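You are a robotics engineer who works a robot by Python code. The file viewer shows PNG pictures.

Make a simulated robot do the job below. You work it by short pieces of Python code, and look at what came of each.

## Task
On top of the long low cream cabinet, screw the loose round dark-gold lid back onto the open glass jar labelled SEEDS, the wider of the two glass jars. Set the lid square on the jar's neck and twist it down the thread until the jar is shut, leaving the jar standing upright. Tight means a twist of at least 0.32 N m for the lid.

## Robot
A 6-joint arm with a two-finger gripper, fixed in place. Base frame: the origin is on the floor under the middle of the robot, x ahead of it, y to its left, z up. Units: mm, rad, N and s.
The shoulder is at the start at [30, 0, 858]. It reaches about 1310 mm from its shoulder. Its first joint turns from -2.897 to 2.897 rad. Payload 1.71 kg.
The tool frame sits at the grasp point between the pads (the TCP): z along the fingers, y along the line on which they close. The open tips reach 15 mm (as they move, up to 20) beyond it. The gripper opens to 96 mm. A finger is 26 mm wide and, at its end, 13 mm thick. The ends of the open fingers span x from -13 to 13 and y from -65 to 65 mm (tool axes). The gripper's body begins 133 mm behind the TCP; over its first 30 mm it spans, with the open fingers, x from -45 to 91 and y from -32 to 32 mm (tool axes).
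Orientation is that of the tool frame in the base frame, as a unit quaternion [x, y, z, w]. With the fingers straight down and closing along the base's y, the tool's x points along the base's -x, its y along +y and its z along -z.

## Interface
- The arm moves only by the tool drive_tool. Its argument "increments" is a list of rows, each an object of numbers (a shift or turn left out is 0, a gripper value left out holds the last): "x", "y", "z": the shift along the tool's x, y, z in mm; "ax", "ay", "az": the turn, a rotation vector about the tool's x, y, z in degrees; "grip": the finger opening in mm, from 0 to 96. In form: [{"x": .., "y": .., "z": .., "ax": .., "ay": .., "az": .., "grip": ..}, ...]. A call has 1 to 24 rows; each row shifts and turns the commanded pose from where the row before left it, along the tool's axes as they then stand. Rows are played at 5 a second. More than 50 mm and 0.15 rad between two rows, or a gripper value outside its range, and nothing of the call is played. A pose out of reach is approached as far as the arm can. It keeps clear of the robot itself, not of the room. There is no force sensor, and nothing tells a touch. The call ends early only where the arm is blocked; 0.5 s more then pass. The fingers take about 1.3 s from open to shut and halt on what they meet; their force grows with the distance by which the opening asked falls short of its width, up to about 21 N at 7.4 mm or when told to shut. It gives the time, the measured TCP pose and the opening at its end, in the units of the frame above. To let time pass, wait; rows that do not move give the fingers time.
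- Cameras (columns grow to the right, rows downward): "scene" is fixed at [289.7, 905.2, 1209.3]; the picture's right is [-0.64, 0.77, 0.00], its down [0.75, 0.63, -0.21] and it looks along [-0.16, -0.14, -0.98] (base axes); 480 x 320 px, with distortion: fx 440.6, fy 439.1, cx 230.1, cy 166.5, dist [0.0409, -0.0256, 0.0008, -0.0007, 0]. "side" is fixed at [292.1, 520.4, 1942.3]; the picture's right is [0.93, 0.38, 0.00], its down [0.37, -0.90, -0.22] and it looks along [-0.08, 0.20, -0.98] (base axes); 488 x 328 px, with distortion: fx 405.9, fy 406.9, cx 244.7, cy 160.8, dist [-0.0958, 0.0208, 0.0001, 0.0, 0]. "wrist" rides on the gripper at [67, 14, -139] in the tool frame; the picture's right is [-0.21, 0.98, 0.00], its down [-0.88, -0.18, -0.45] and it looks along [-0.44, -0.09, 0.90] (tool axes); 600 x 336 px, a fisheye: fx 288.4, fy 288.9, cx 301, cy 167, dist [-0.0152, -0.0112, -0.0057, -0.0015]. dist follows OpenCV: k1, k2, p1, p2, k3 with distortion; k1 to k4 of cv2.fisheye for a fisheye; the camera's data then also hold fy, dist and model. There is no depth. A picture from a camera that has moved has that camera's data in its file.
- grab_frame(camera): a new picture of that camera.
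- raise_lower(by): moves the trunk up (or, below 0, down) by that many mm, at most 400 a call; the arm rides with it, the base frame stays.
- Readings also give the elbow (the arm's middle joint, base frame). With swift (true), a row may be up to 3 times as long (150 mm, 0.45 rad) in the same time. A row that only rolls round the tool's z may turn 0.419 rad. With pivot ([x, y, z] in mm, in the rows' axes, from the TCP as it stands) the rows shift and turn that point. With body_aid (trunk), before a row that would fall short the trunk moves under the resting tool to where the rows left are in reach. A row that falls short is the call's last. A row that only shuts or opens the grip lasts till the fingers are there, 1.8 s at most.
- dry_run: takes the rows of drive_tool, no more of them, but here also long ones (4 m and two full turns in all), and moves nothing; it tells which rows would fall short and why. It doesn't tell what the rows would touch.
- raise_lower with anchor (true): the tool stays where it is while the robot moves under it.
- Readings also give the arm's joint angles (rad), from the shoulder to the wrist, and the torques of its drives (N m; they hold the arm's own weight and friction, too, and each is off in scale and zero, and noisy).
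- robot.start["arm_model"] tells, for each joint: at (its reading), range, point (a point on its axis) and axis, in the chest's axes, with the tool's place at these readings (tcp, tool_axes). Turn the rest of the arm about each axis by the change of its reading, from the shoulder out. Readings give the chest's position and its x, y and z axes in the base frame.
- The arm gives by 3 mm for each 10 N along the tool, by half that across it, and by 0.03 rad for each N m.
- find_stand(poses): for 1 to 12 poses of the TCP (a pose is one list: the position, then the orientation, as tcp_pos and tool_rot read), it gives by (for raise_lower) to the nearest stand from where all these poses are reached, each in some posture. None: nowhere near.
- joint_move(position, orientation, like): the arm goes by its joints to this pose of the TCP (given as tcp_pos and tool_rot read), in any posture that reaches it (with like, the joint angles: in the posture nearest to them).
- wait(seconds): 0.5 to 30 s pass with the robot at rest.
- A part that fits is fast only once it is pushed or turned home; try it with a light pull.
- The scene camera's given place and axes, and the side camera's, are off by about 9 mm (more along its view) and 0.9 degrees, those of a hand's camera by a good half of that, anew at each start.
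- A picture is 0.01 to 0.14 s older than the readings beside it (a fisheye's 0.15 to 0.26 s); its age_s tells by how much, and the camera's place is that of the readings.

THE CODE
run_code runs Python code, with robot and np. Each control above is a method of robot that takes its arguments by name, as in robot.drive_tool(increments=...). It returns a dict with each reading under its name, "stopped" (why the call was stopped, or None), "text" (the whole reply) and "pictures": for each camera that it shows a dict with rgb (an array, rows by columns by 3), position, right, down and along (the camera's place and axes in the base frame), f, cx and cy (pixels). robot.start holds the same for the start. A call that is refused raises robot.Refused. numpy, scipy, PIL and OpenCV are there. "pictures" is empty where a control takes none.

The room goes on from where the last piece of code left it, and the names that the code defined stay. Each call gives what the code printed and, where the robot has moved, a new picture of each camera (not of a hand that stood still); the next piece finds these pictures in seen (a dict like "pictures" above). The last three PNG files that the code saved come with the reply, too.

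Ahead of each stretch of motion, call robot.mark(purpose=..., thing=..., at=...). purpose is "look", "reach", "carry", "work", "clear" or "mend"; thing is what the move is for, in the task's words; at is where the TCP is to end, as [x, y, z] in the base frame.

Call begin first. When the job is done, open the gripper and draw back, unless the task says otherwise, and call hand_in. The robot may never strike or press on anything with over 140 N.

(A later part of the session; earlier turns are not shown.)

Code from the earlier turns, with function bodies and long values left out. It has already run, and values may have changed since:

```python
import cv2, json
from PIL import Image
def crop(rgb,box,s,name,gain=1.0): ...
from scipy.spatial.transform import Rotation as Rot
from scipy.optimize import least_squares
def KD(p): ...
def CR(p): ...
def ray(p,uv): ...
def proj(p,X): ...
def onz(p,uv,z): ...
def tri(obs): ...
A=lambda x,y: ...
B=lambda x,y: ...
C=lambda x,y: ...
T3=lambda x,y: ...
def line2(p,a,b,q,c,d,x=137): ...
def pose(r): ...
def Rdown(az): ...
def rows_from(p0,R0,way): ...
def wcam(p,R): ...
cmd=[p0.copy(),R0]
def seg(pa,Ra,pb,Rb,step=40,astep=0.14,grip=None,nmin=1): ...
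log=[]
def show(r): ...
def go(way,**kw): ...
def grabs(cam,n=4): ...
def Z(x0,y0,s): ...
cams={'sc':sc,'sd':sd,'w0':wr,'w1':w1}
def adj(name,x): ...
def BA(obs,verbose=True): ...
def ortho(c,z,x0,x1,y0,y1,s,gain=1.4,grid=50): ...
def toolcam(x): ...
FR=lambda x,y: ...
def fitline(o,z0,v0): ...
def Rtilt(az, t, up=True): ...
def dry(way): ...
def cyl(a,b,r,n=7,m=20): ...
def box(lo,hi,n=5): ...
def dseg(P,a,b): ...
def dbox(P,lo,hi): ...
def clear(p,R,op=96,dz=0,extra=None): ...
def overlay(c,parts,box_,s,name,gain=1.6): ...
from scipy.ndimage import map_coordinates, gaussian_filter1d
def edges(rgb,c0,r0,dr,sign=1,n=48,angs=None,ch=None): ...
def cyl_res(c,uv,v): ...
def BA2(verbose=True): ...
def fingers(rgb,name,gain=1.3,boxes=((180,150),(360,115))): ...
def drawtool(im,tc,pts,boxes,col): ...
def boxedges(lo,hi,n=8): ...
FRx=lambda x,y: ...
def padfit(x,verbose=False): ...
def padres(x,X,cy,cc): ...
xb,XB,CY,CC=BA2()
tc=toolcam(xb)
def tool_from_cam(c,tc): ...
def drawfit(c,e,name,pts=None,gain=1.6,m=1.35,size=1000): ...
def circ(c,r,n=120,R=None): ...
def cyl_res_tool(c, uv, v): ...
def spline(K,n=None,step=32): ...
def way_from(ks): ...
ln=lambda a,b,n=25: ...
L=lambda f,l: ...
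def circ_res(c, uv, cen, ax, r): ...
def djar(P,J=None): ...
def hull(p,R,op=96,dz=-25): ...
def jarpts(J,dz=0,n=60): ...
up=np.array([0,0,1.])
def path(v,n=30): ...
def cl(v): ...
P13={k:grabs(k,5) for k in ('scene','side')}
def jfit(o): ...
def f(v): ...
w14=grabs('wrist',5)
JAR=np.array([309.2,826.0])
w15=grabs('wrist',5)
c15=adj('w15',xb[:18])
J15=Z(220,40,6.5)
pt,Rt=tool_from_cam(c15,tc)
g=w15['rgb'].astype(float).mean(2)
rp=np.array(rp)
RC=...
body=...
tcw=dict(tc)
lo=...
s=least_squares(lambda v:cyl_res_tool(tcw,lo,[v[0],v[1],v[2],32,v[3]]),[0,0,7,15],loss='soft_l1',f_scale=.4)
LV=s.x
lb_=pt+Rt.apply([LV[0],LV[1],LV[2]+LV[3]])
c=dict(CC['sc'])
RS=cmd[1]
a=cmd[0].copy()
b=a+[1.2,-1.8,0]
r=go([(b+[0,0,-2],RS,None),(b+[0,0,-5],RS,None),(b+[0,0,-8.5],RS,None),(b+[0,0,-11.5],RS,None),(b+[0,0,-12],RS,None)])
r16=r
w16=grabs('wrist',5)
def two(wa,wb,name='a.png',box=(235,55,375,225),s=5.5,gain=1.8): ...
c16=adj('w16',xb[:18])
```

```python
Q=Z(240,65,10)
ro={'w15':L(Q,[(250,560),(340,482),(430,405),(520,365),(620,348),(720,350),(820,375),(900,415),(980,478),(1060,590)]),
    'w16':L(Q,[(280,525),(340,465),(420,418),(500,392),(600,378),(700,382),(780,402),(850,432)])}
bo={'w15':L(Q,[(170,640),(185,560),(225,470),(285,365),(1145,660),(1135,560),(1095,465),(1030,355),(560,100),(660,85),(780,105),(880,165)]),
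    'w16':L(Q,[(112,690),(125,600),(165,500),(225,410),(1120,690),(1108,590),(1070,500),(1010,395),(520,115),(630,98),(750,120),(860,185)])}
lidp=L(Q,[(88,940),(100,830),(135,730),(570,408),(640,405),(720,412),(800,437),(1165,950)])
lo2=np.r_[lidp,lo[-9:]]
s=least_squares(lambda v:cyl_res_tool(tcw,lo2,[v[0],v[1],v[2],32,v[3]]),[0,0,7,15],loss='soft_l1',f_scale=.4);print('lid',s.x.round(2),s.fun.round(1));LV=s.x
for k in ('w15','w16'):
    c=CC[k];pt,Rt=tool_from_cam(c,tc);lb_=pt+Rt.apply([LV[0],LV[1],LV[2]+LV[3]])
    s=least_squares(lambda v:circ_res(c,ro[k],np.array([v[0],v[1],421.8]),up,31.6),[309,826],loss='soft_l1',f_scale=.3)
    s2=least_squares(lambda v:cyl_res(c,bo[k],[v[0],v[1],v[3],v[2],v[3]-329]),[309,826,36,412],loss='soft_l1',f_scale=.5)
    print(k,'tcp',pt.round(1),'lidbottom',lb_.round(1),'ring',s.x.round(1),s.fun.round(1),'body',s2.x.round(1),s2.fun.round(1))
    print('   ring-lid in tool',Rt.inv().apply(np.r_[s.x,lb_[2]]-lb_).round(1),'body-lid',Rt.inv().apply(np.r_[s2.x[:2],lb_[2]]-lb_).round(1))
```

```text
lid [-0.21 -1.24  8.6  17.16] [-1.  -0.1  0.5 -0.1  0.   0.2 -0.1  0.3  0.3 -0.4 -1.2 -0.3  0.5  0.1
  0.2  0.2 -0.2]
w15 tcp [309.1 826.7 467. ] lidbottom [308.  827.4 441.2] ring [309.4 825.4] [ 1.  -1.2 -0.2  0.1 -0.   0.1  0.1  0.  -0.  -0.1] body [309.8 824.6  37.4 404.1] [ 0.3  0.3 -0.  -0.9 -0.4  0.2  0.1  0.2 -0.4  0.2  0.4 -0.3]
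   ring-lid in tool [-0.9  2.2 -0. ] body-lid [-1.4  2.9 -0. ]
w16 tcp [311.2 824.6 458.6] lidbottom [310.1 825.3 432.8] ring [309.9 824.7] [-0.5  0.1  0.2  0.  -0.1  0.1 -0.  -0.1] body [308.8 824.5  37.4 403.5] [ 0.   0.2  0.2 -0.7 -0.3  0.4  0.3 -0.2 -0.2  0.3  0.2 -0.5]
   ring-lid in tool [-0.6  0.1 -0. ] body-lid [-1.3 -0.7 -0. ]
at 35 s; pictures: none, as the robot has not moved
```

```python
def prof(w,u0,u1,v0,v1):
    g=w['rgb'].astype(float).mean(2)[:,u0:u1].mean(1);return g[v0:v1].round(0).astype(int)
for w in (w14,w15,w16): print(prof(w,298,310,100,120))
for w in (w14,w15,w16): print(prof(w,308,316,204,216))
def flow(wa,wb,box):
    x0,y0,x1,y1=box
    a=cv2.cvtColor(wa['rgb'],cv2.COLOR_RGB2GRAY).astype(np.float32);b=cv2.cvtColor(wb['rgb'],cv2.COLOR_RGB2GRAY).astype(np.float32)
    X,Y=np.meshgrid(np.arange(x0,x1),np.arange(y0,y1));A=a[y0:y1,x0:x1].ravel()
    def f(d):
        Bv=map_coordinates(b,[Y.ravel()+d[1],X.ravel()+d[0]],order=3);M=np.c_[Bv,np.ones_like(Bv)];return M@np.linalg.lstsq(M,A,rcond=None)[0]-A
    return least_squares(f,[0.01,0.01],diff_step=None,jac=lambda d:np.array([(f(d+e*.05)-f(d-e*.05))/.1 for e in np.eye(2)]).T).x.round(2)
print('near knurl',flow(w15,w16,(282,109,328,118)),'far edge',flow(w15,w16,(300,198,345,214)),'finger L',flow(w15,w16,(218,152,250,175)),'finger R',flow(w15,w16,(360,126,388,150)))
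two(w15,w16,box=(240,150,370,230),s=6,gain=1.3)
```

```text
[41 38 35 33 31 28 25 27 31 36 39 39 39 39 40 40 41 41 42 43]
[40 22 24 43 71 86 60 40 43 46 47 42 34 29 30 32 33 33 34 34]
[99 95 69 37 20 24 33 40 45 48 48 44 36 30 31 33 33 34 34 35]
[ 79  82  84  86  93 108 124 125 116 117 121 123]
[ 67  68  70  72  74  82 102 118 124 125 124 122]
[ 67  69  71  73  75  82 101 117 123 124 123 123]
near knurl [ 0.25 -0.05] far edge [-0.08  0.01] finger L [0.02 0.01] finger R [0.1  0.02]
at 35 s; pictures: a.png
```

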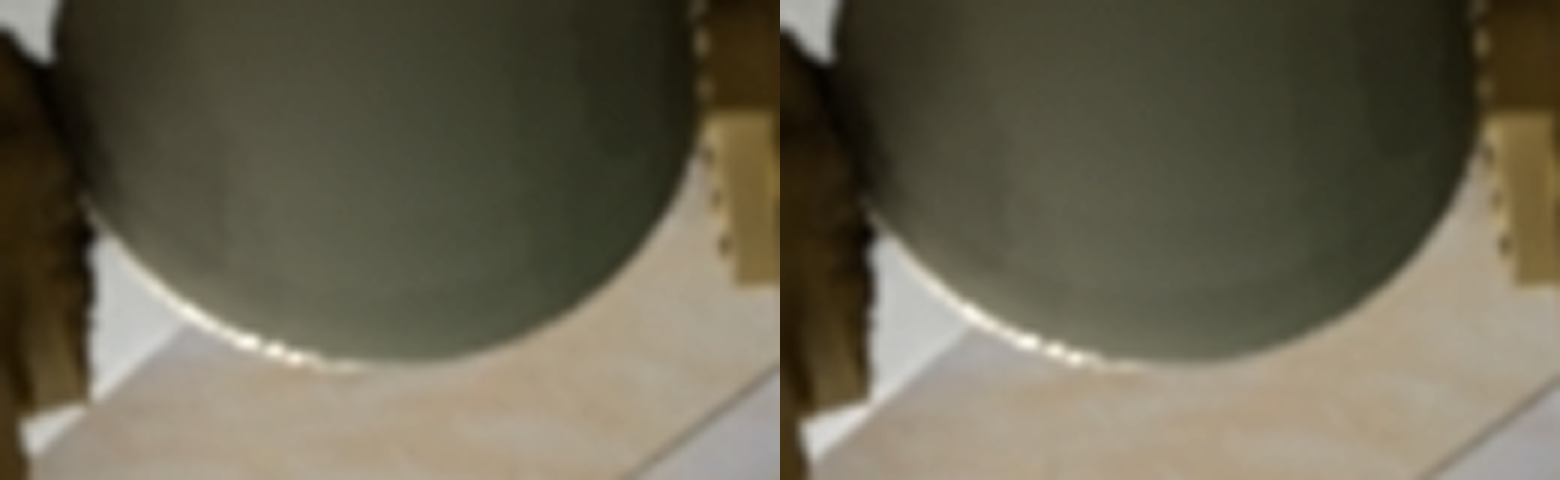

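```python
def drive(rows,**kw):
    r=robot.drive_tool(increments=rows,**kw)
    for q in rows:
        cmd[0]=cmd[0]+cmd[1].apply([q.get('x',0),q.get('y',0),q.get('z',0)])
        cmd[1]=cmd[1]*Rot.from_rotvec(np.radians([q.get('ax',0),q.get('ay',0),q.get('az',0)]))
    log.append(r);show(r)
    p,R=pose(r);print('  cmd',cmd[0].round(1),'offset',(p-cmd[0]).round(1),'rot err deg',np.degrees((cmd[1].inv()*R).as_rotvec()).round(2))
    return r
robot.mark(purpose='work',thing='dark-gold lid',at=[310,824,452])
r=drive([dict(x=-.8,y=-.7,z=.8,az=6.),dict(az=16.),dict(az=22.),dict(az=22.),dict(az=18.),dict(az=6.)]);r17=r
w17=grabs('wrist',4)
two(w16,w17)
```

```text
t 36.2 stopped None pos [309.  823.2 455.1] az -32.05 zaxis [ 0.0014 -0.0025 -1.    ] open 63.1
  q [-1.255, 1.127, 0.0, 2.388, -0.016, 1.567, -1.326] tau [-7.02, -38.27, 0.53, -7.63, -0.61, 0.17, -0.86]
  cmd [310.3 823.2 450.4] offset [-1.3  0.   4.7] rot err deg [-0.08  0.14  0.05]
at 36 s; pictures: scene, wrist, side, a.png
```

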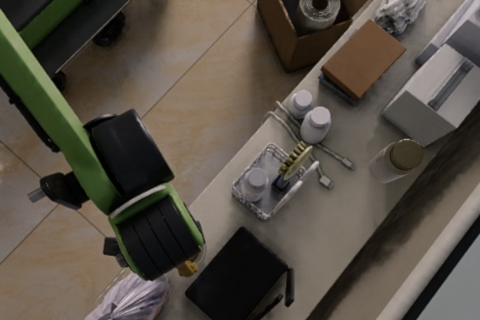

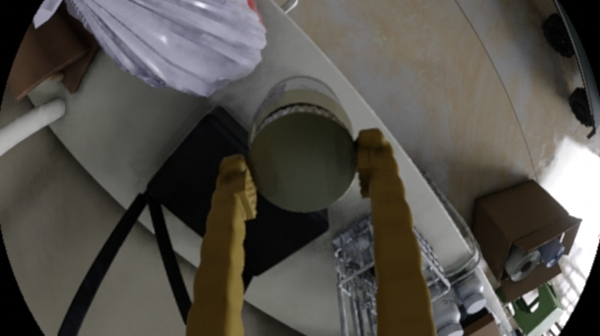

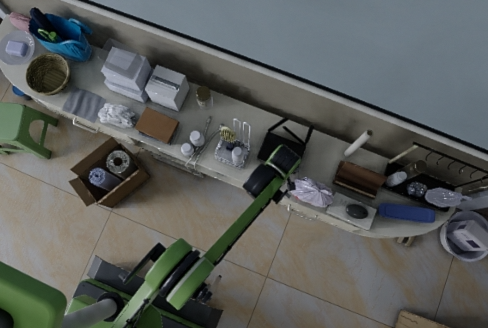

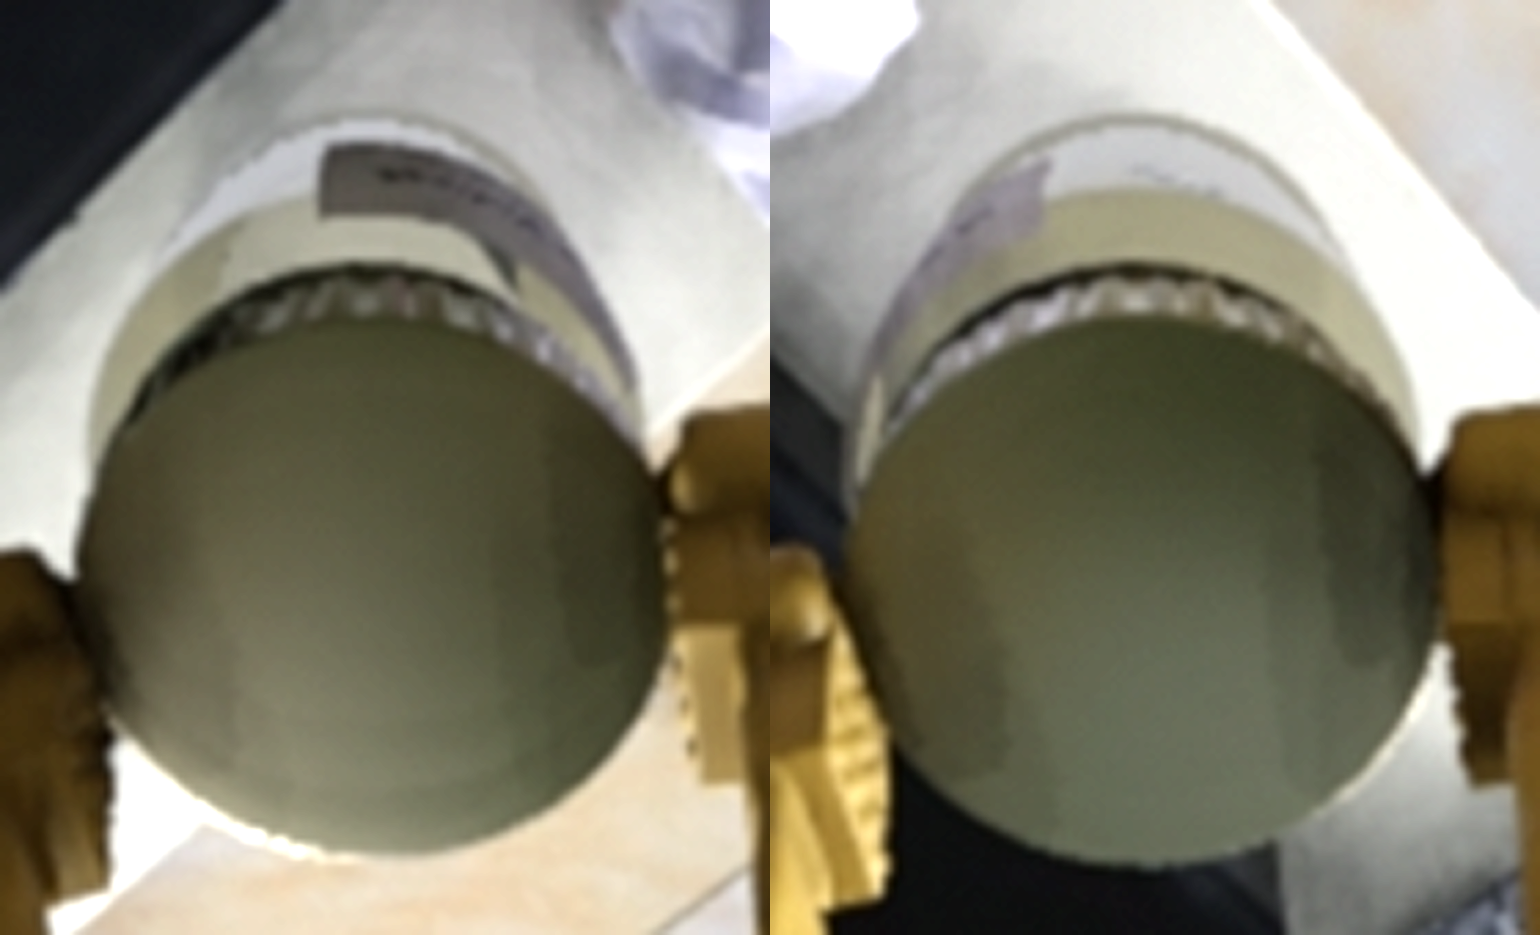

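```python
r=drive([dict(z=1.6,az=5.),dict(z=1.6,az=5.),dict(z=1.0,az=3.)]);r18=r
w18=grabs('wrist',4)
two(w17,w18)
```

```text
t 37.3 stopped None pos [309.1 822.4 449.4] az -44.92 zaxis [-1.8e-03  8.0e-04 -1.0e+00] open 63.1
  q [-1.255, 1.133, 0.0, 2.393, -0.014, 1.567, -1.103] tau [-6.14, -39.29, 0.64, -7.56, -0.61, 0.01, -0.71]
  cmd [310.3 823.2 446.2] offset [-1.2 -0.8  3.2] rot err deg [-0.04 -0.11 -0.08]
at 37 s; pictures: scene, wrist, side, a.png
```

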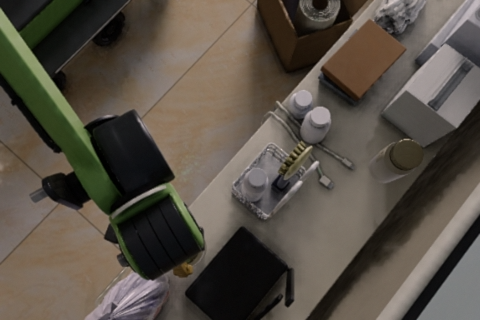

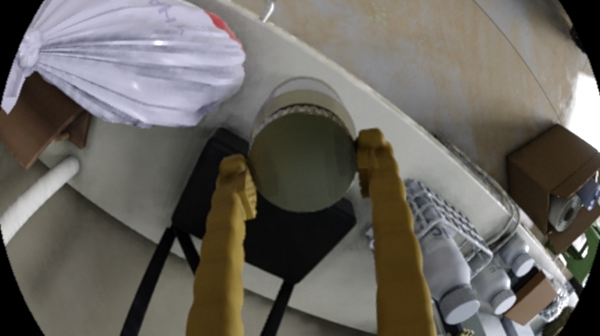

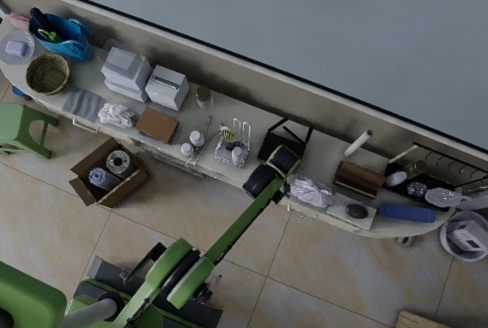

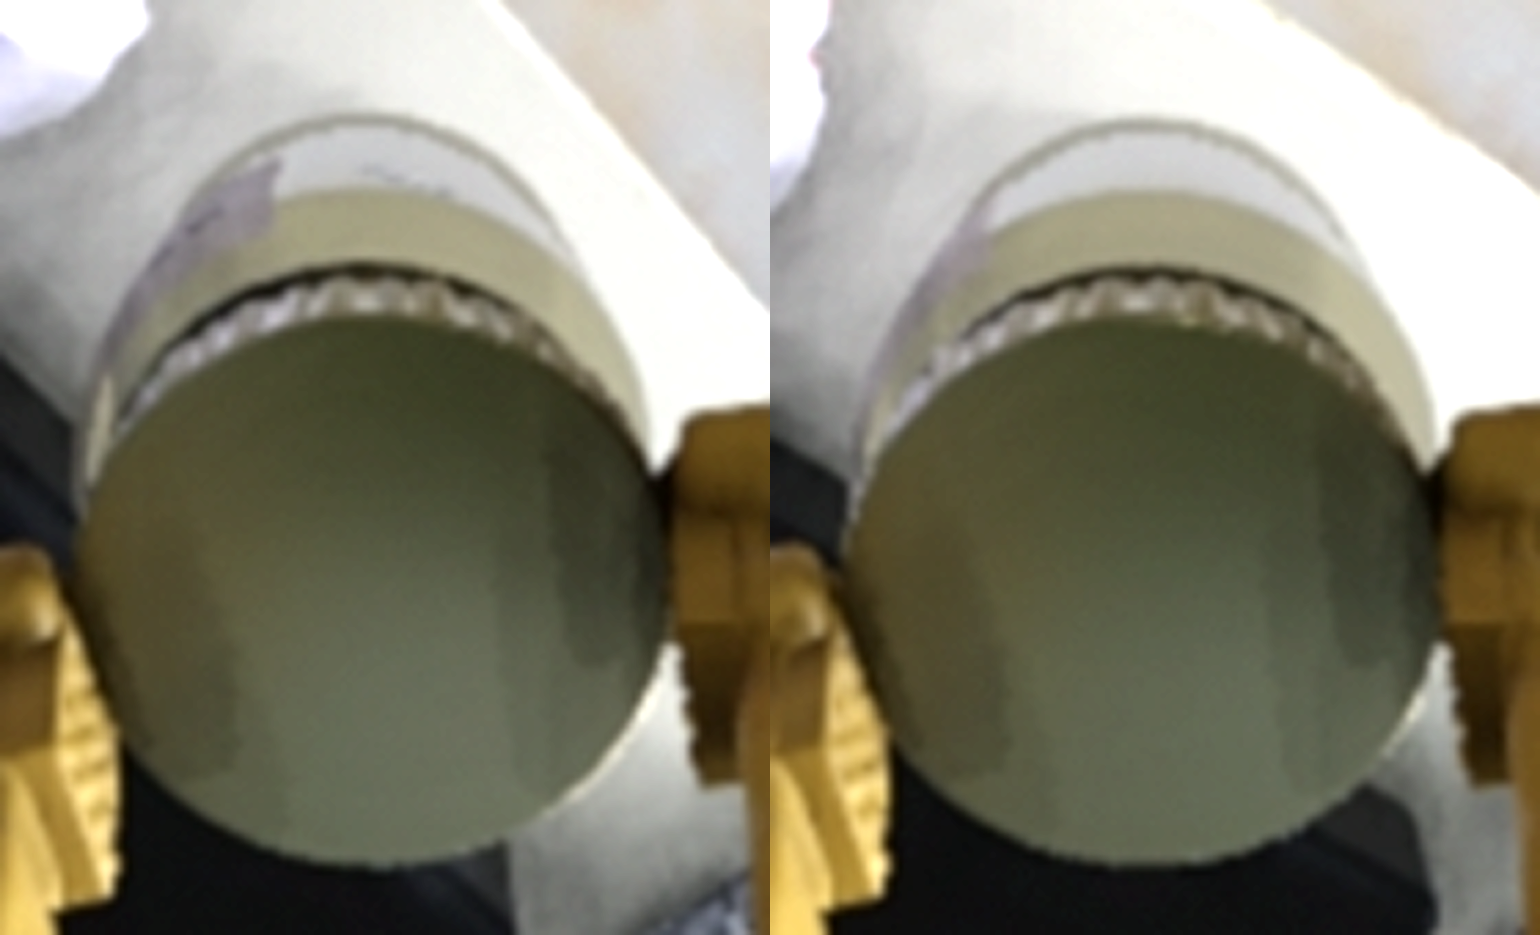

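```python
r=drive([dict(z=2.,az=4.),dict(z=2.,az=4.),dict(z=1.0,az=2.)]);r19=r
w19=grabs('wrist',4)
two(w18,w19)
```

```text
t 38.1 stopped None pos [309.2 825.2 450.4] az -54.93 zaxis [ 0.0062 -0.001  -1.    ] open 63.1
  q [-1.258, 1.136, 0.0, 2.393, -0.021, 1.566, -0.925] tau [-7.21, -34.93, 0.61, -3.33, -0.21, 1.18, -0.59]
  cmd [310.3 823.2 441.2] offset [-1.1  2.   9.2] rot err deg [ 0.26  0.25 -0.08]
at 38 s; pictures: scene, wrist, side, a.png
```

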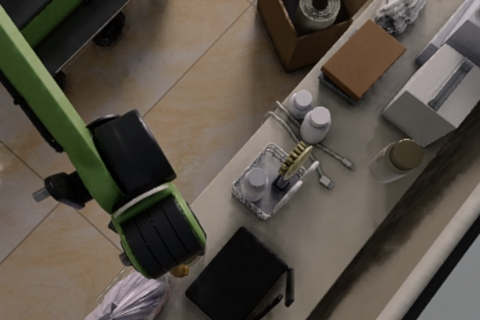

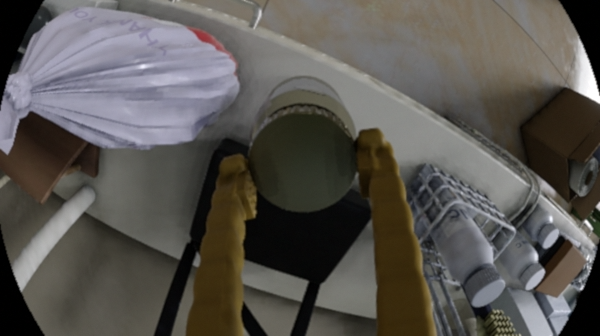

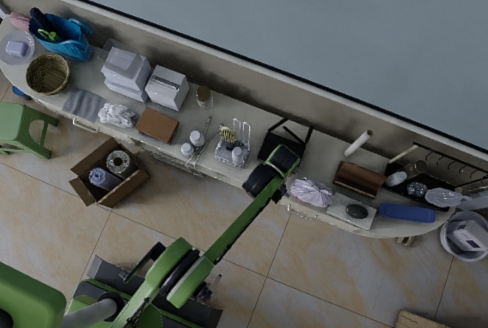

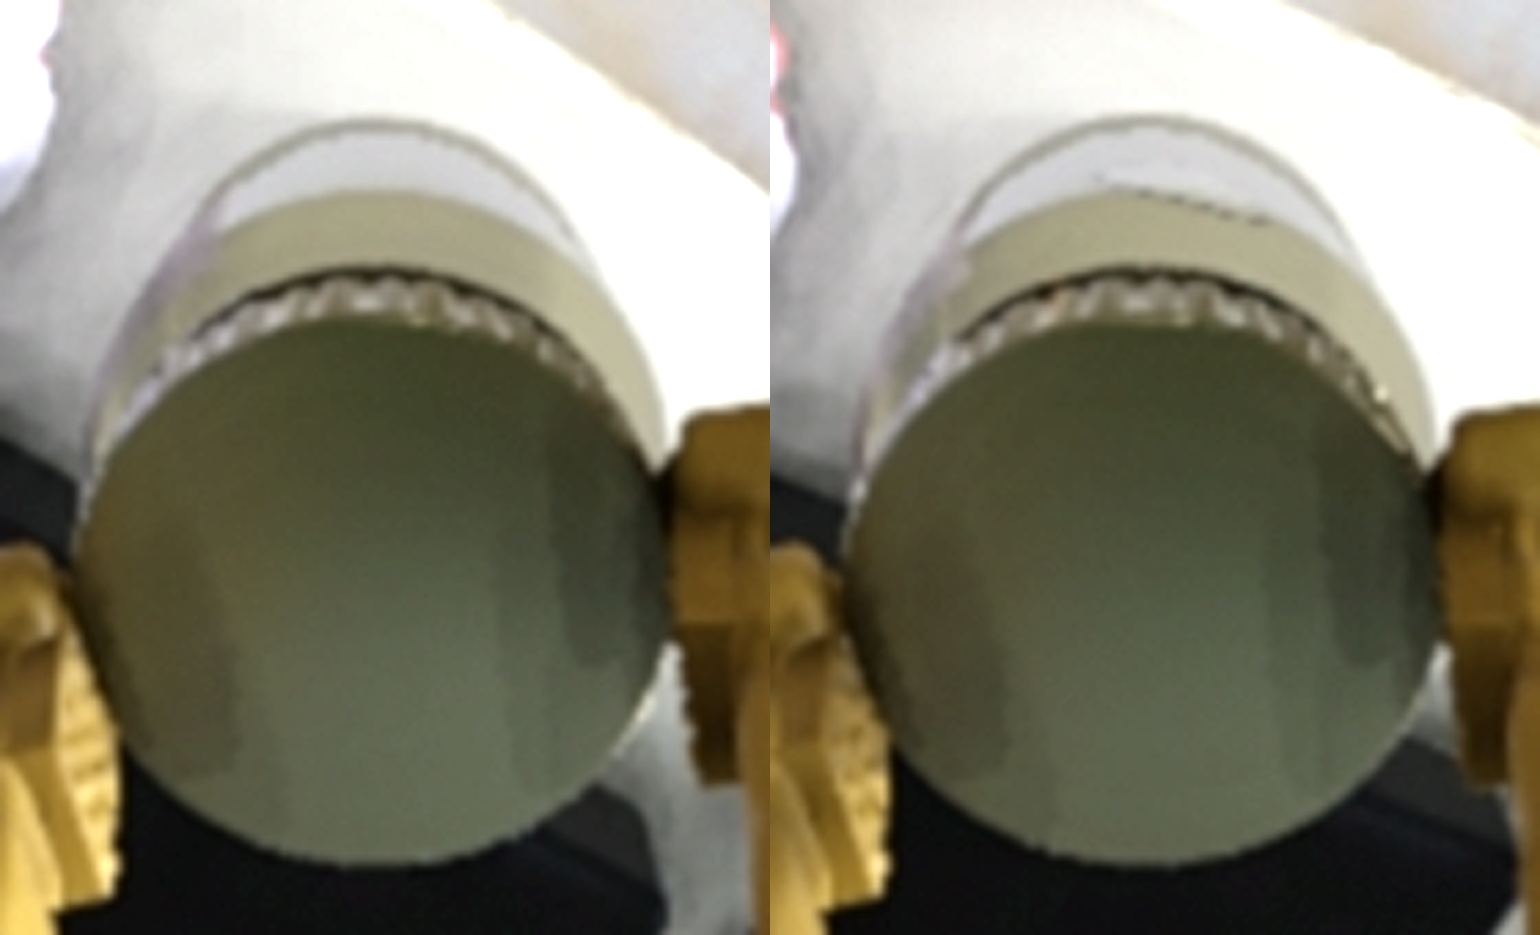

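```python
def toolrow(d,az=0.):
    v=cmd[1].inv().apply(d);return dict(x=float(v[0]),y=float(v[1]),z=float(v[2]),az=float(az))
s19=grabs('scene',5)
r=drive([toolrow([.4,.9,0],7),dict(az=18.),dict(az=22.),dict(az=22.),dict(az=22.),dict(az=14.),dict(az=5.)]);r20=r
w20=grabs('wrist',4);s20=grabs('scene',5)
two(w19,w20);two(s19,s20,'b.png',(155,225,215,280),12,2.2)
```

```text
t 39.9 stopped None pos [308.3 823.3 448.5] az -165.05 zaxis [ 0.  0. -1.] open 63.1
  q [-1.257, 1.138, 0.0, 2.393, -0.014, 1.566, 0.995] tau [-5.47, -35.32, 0.71, -5.05, -0.76, -0.17, -0.65]
  cmd [310.7 824.1 441.2] offset [-2.4 -0.8  7.3] rot err deg [-0.   -0.    0.05]
at 40 s; pictures: scene, wrist, side, a.png, b.png
```

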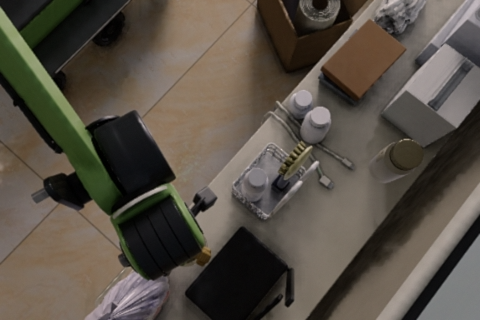

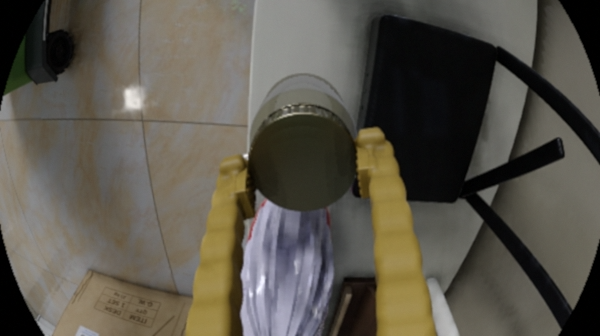

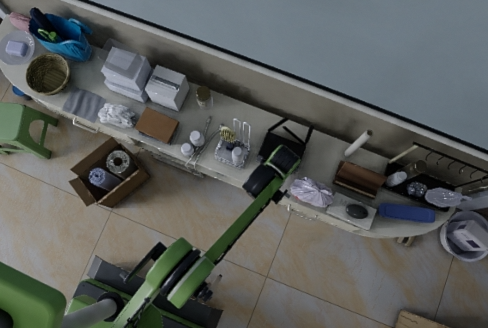

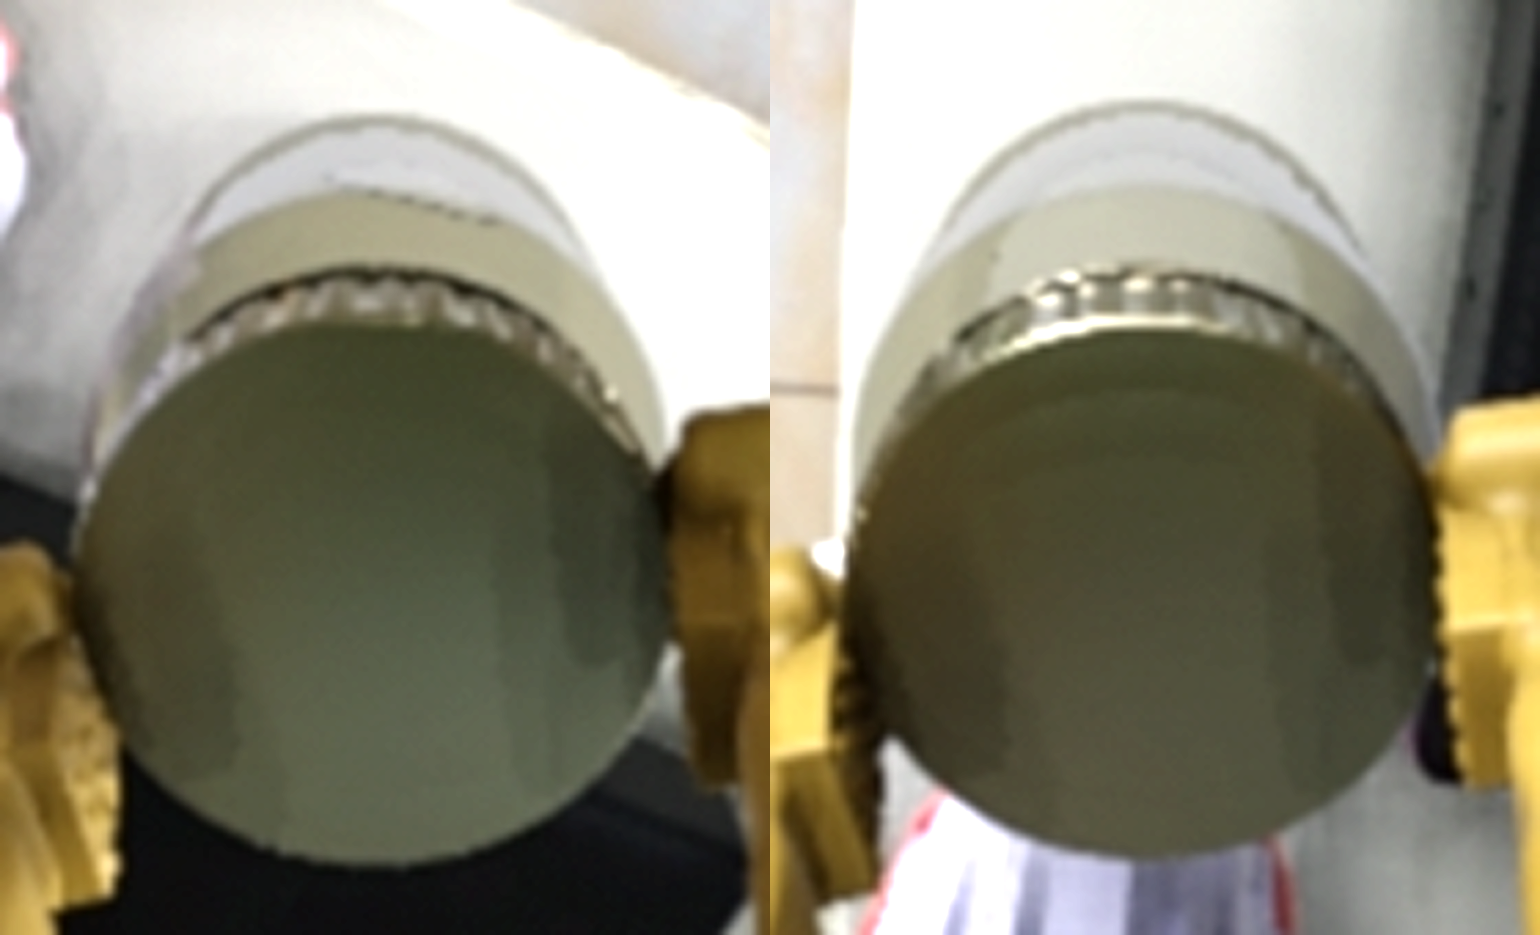

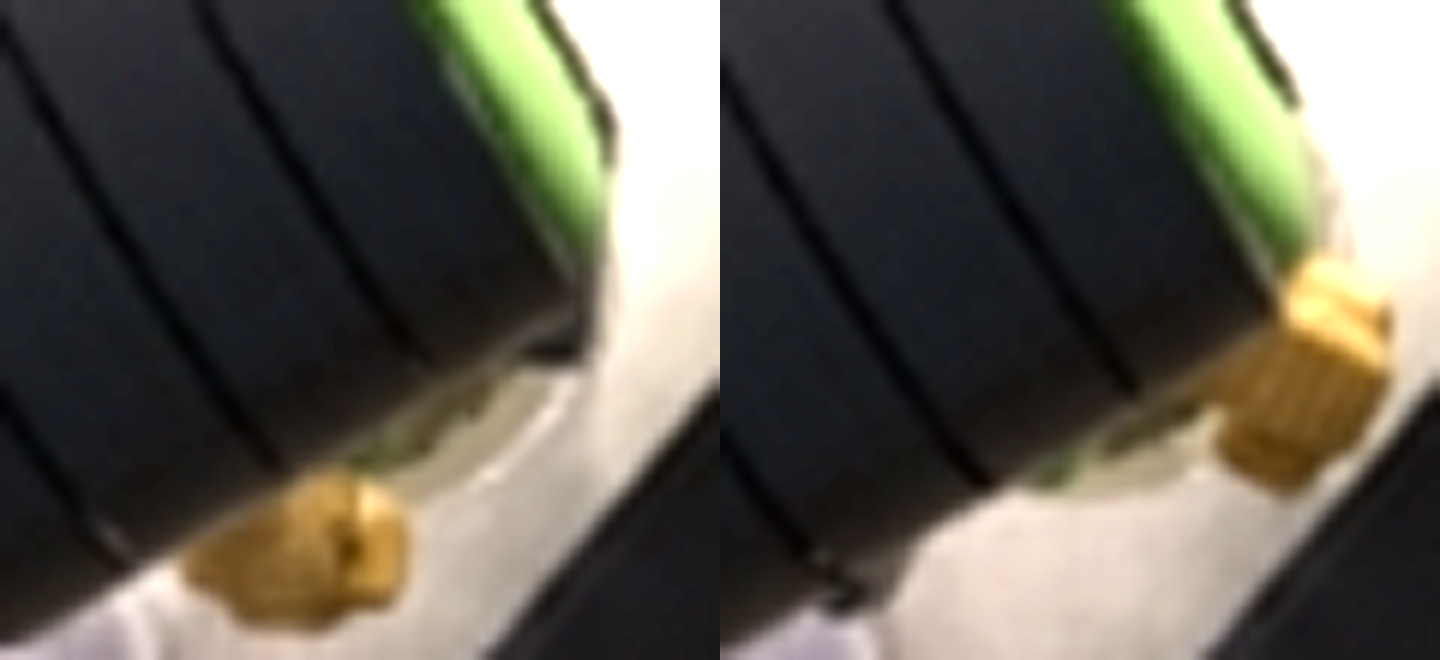

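```python
def strip(ws,box,s,gain,name):
    x0,y0,x1,y1=box
    Image.fromarray(np.clip(np.hstack([cv2.resize(w['rgb'][y0:y1,x0:x1],None,fx=s,fy=s,interpolation=cv2.INTER_CUBIC) for w in ws])*gain,0,255).astype(np.uint8)).save(name)
sc_of=lambda r:r['pictures']['scene'] if 'scene' in r['pictures'] else None
print(list(r16['pictures']))
s20=grabs('scene',10)
strip([P13['scene'],r16['pictures']['scene'],s19,s20] if r16['pictures'] else [P13['scene'],s19,s20],(165,235,210,280),9,1.7,'a.png')
d20=grabs('side',10)
strip([P13['side'],d20],(255,155,305,205),14,1.6,'b.png')
crop(w20['rgb'],(230,60,380,230),7,'c.png',1.3)
```

```text
[]
at 40 s; pictures: a.png, b.png, c.png
```

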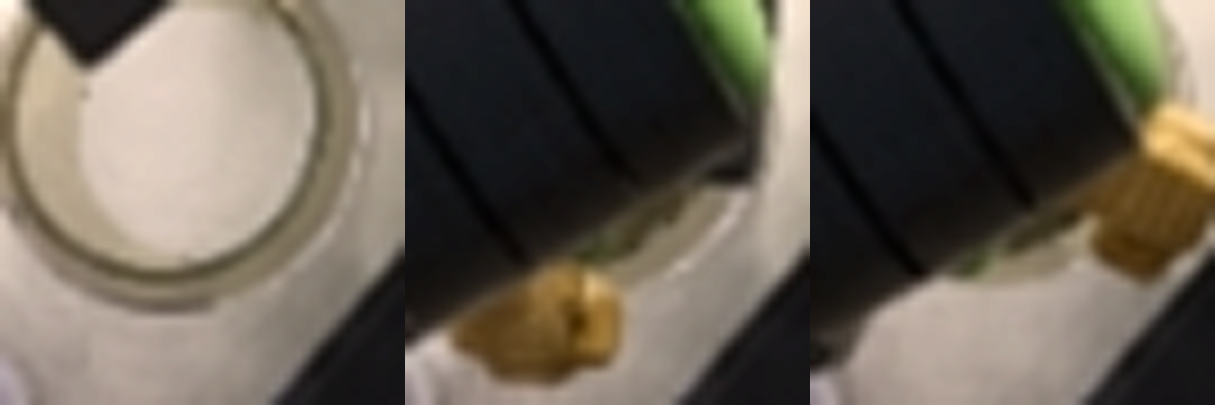

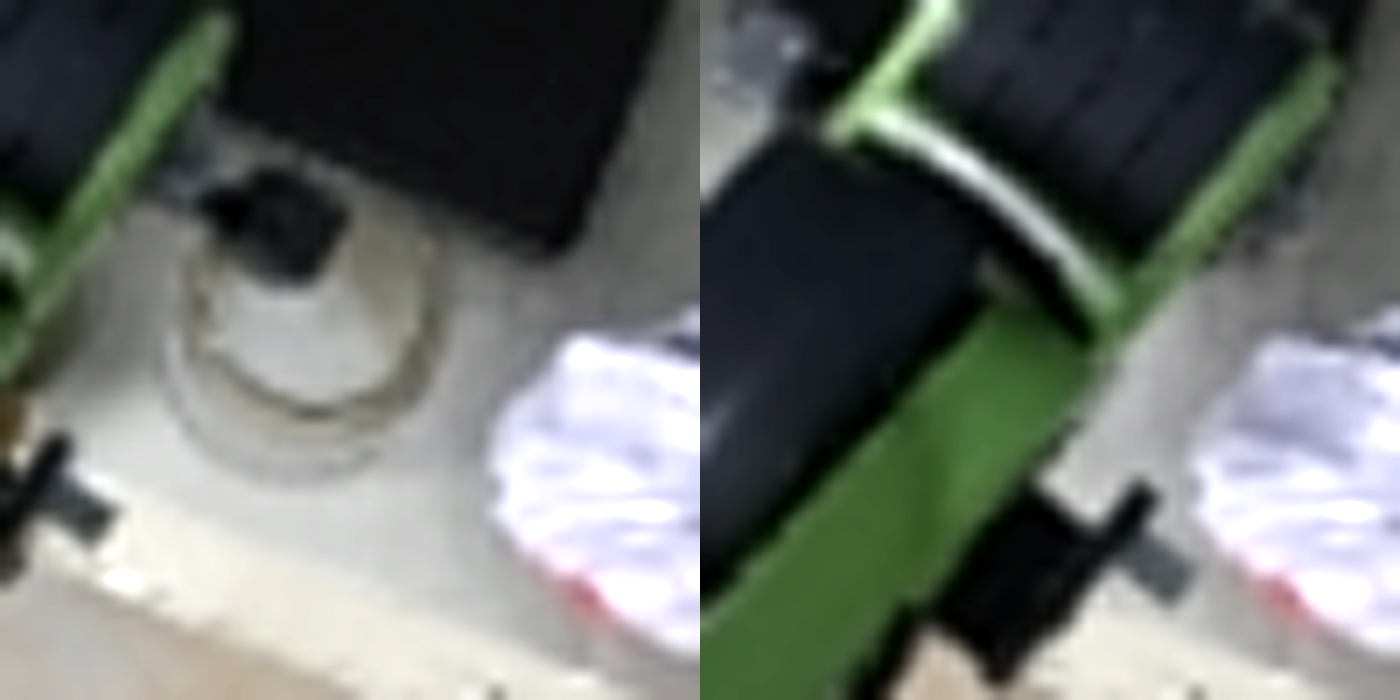

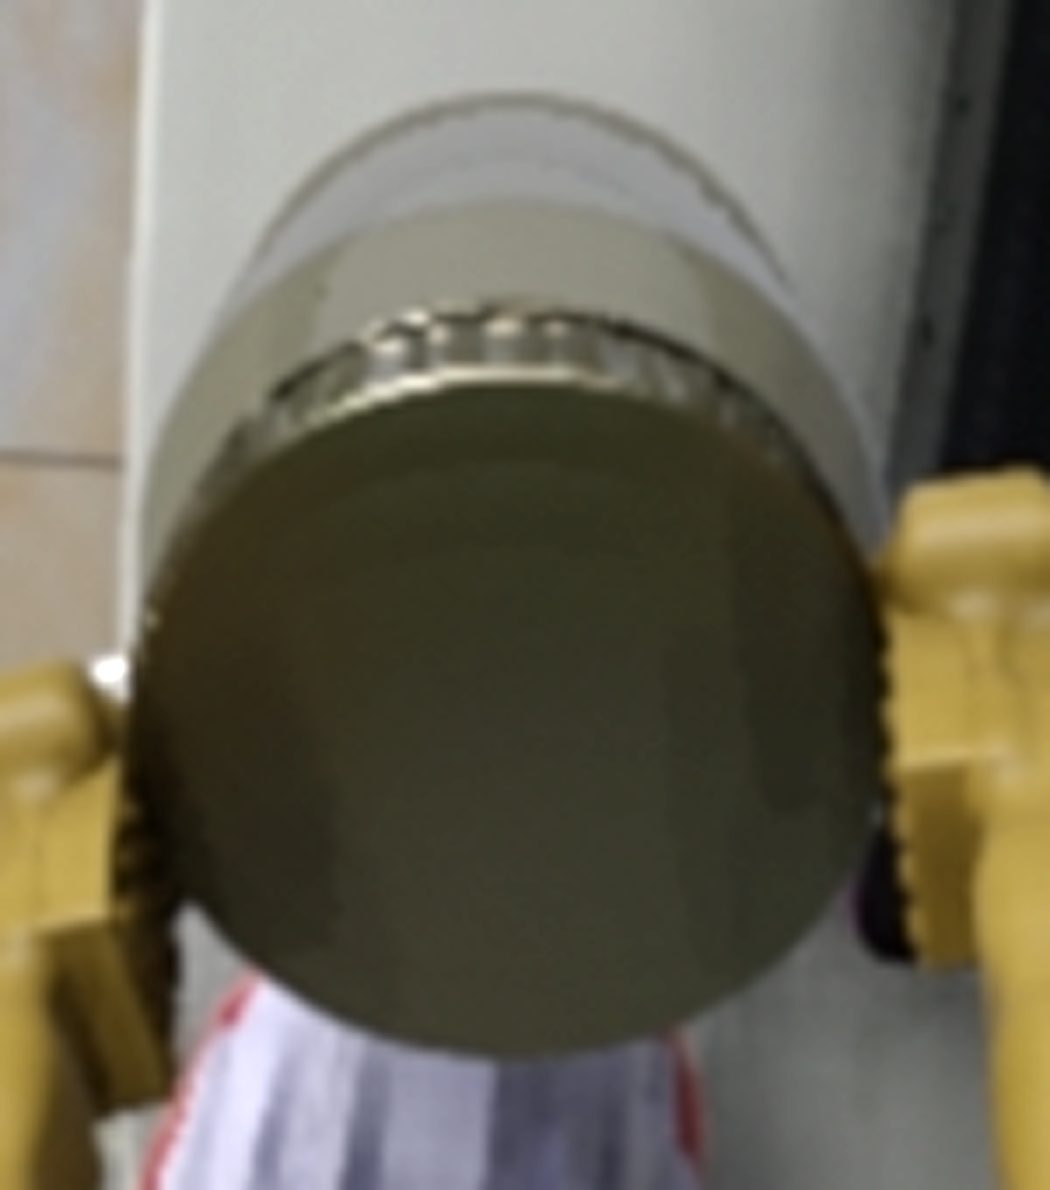

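```python
r=drive([dict(z=2.5),dict(z=2.5),dict(z=1.0)]);r21=r
w21=grabs('wrist',3)
print('lid shift in hand',flow(w20,w21,(282,108,328,120)),flow(w20,w21,(280,200,330,214)))
if r['stopped'] is None and abs(r['opening']-63)<2.5:
    r=drive([dict(az=8.),dict(az=14.),dict(az=14.),dict(az=10.),dict(az=4.)]);r22=r
    w22=grabs('wrist',3);s22=grabs('scene',8)
    two(w21,w22,gain=1.4);strip([s20,s22],(155,225,215,280),12,2.0,'b.png')
```

```text
t 40.6 stopped None pos [308.3 823.2 448.4] az -165.18 zaxis [-3.e-04  2.e-03 -1.e+00] open 63.1
  q [-1.255, 1.14, 0.0, 2.395, -0.014, 1.566, 0.995] tau [-4.56, -28.47, 0.62, -0.44, -0.83, 0.17, -0.69]
  cmd [310.7 824.1 435.2] offset [-2.4 -0.9 13.2] rot err deg [-0.11 -0.01  0.18]
lid shift in hand [-0.03 -0.03] [3.27 0.49]
t 42.0 stopped None pos [309.6 822.  448. ] az 145.09 zaxis [-0.0031 -0.0032 -1.    ] open 63.1
  q [-1.255, 1.141, 0.0, 2.395, -0.012, 1.571, 1.864] tau [-4.26, -27.14, 0.62, -3.22, -1.13, -1.97, -0.64]
  cmd [310.7 824.1 435.2] offset [-1.1 -2.1 12.8] rot err deg [ 0.25  0.04 -0.09]
at 42 s; pictures: scene, wrist, side, a.png, b.png
```

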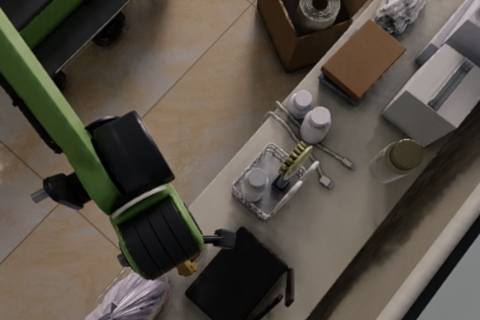

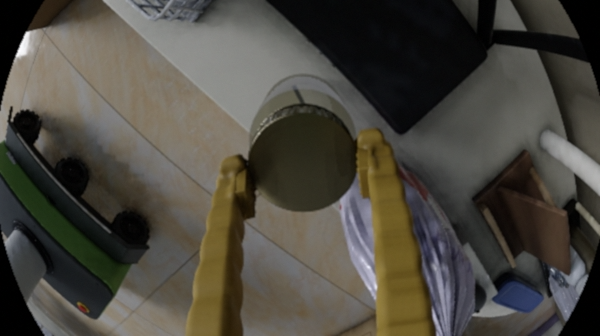

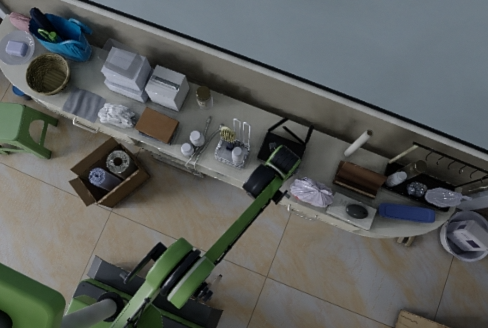

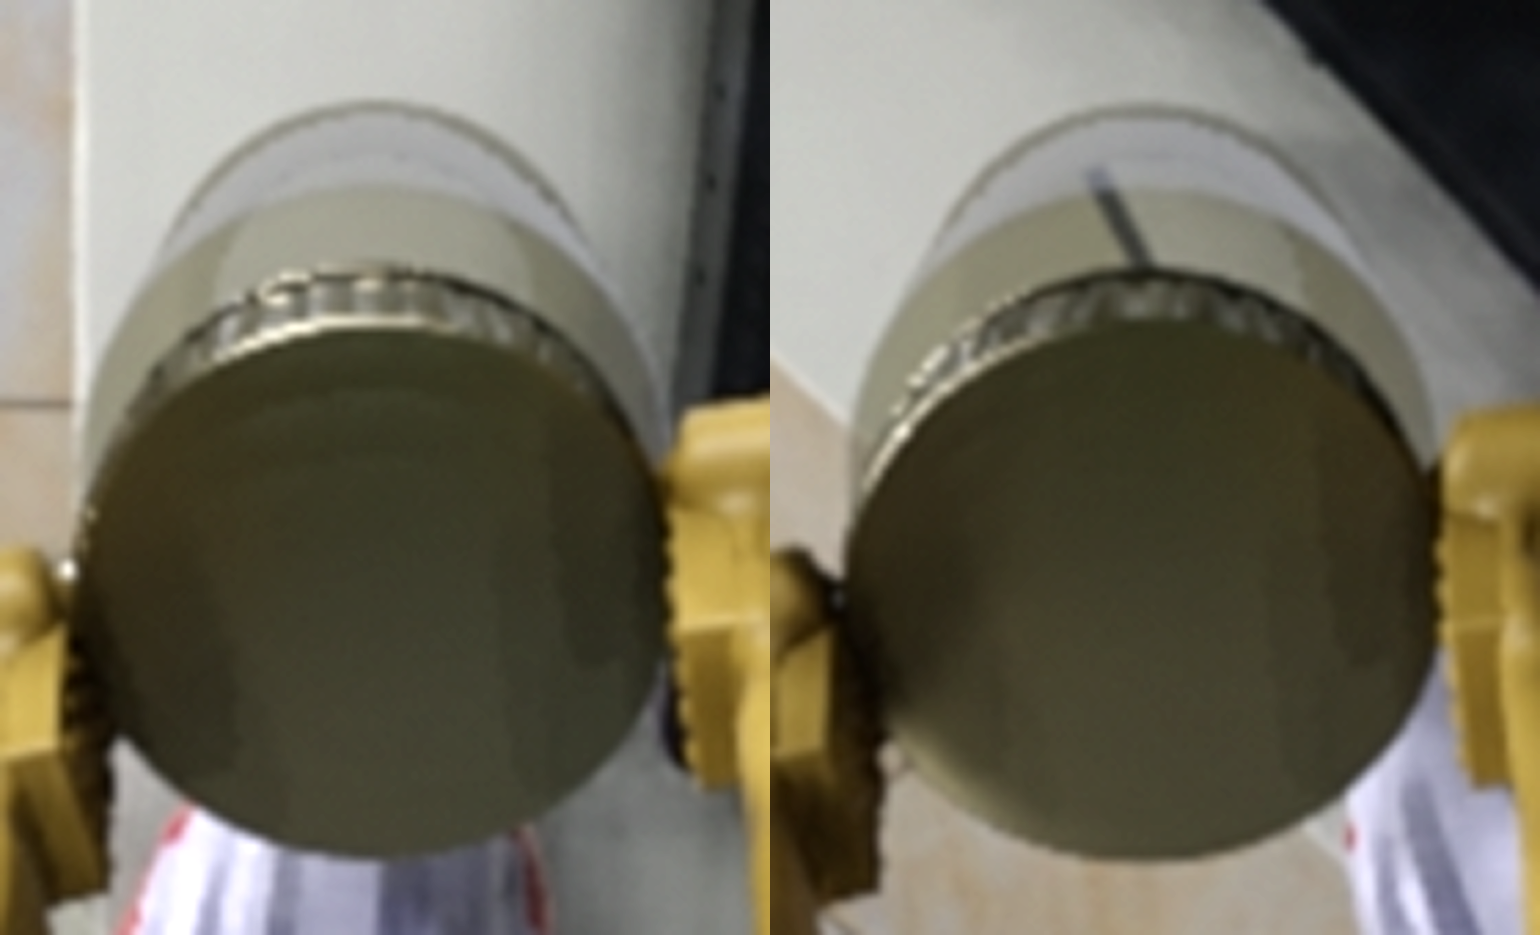

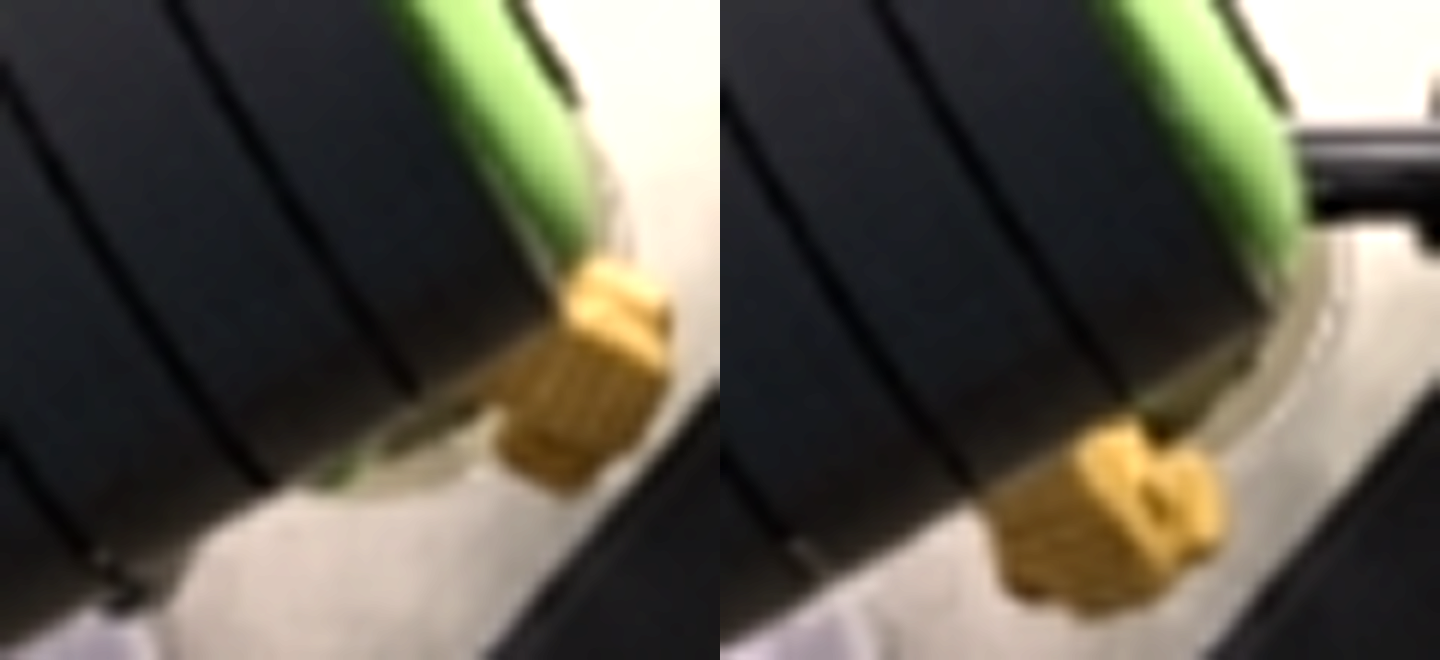

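```python
def forces(r,base=(-6.7,-38.9,-7.5,-0.55,0.0)):
    t=r['joint torques'];q=r['joint angles']
    M=np.array([[.5*np.sin(q[1]),-.5*np.cos(q[1])],[.46*np.sin(q[3]),-.46*np.cos(q[3])]])
    Fz,Fr=np.linalg.solve(M,[t[1]-base[1],t[3]-base[2]])
    d=dict(Fz=Fz,Fr_arm=Fr,Fr=(t[5]-base[4])/.252,Fright=(t[4]-base[3])/.252,Fright1=-(t[0]-base[0])/.87,twist=t[6]+.66)
    print('  ',{k:round(float(v),2) for k,v in d.items()});return d
def roll(az,e=(0,0),shift=(0,0,0)):
    # turn about a point e of the tool's xy plane, plus a shift given in the base frame
    return dict(az=az,e=e,shift=shift)
def twist(steps,e):
    rows=[];R=cmd[1];e3=np.array([e[0],e[1],0.])
    for az,sh in steps:
        Rz=Rot.from_rotvec([0,0,np.radians(az)]);d=e3-Rz.apply(e3)+R.inv().apply(sh)
        rows.append(dict(x=float(d[0]),y=float(d[1]),z=float(d[2]),az=float(az)));R=R*Rz
    return drive(rows)
for q in (r19,r20,r21,r22): forces(q)
z3=np.zeros(3)
r=twist([(4,[-.5,-1.2,0])]+[(8.4,z3)]*6+[(3,z3)],(1.5,0.3));r23=r;forces(r)
w23=grabs('wrist',3);s23=grabs('scene',8)
two(w22,w23,gain=1.4);strip([s22,s23],(155,225,215,280),12,2.0,'b.png')
```

```text
{'Fz': 10.13, 'Fr_arm': 2.96, 'Fr': 4.68, 'Fright': 1.35, 'Fright1': 0.59, 'twist': 0.07}
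   {'Fz': 7.87, 'Fr_arm': -0.04, 'Fr': -0.67, 'Fright': -0.83, 'Fright1': -1.41, 'twist': 0.01}
   {'Fz': 22.85, 'Fr_arm': -0.23, 'Fr': 0.67, 'Fright': -1.11, 'Fright1': -2.46, 'twist': -0.03}
   {'Fz': 22.25, 'Fr_arm': -7.91, 'Fr': -7.82, 'Fright': -2.3, 'Fright1': -2.8, 'twist': 0.02}
t 43.9 stopped None pos [306.3 819.8 446.6] az 87.73 zaxis [-0.0028  0.0029 -1.    ] open 63.1
  q [-1.258, 1.136, 0.0, 2.403, -0.012, 1.564, 2.868] tau [-4.68, -30.09, 0.41, -3.57, -0.75, -1.41, -0.6]
  cmd [308.8 822.5 435.2] offset [-2.5 -2.7 11.4] rot err deg [ 0.17  0.16 -0.13]
   {'Fz': 17.43, 'Fr_arm': -4.31, 'Fr': -5.6, 'Fright': -0.79, 'Fright1': -2.32, 'twist': 0.06}
at 44 s; pictures: scene, wrist, side, a.png, b.png
```

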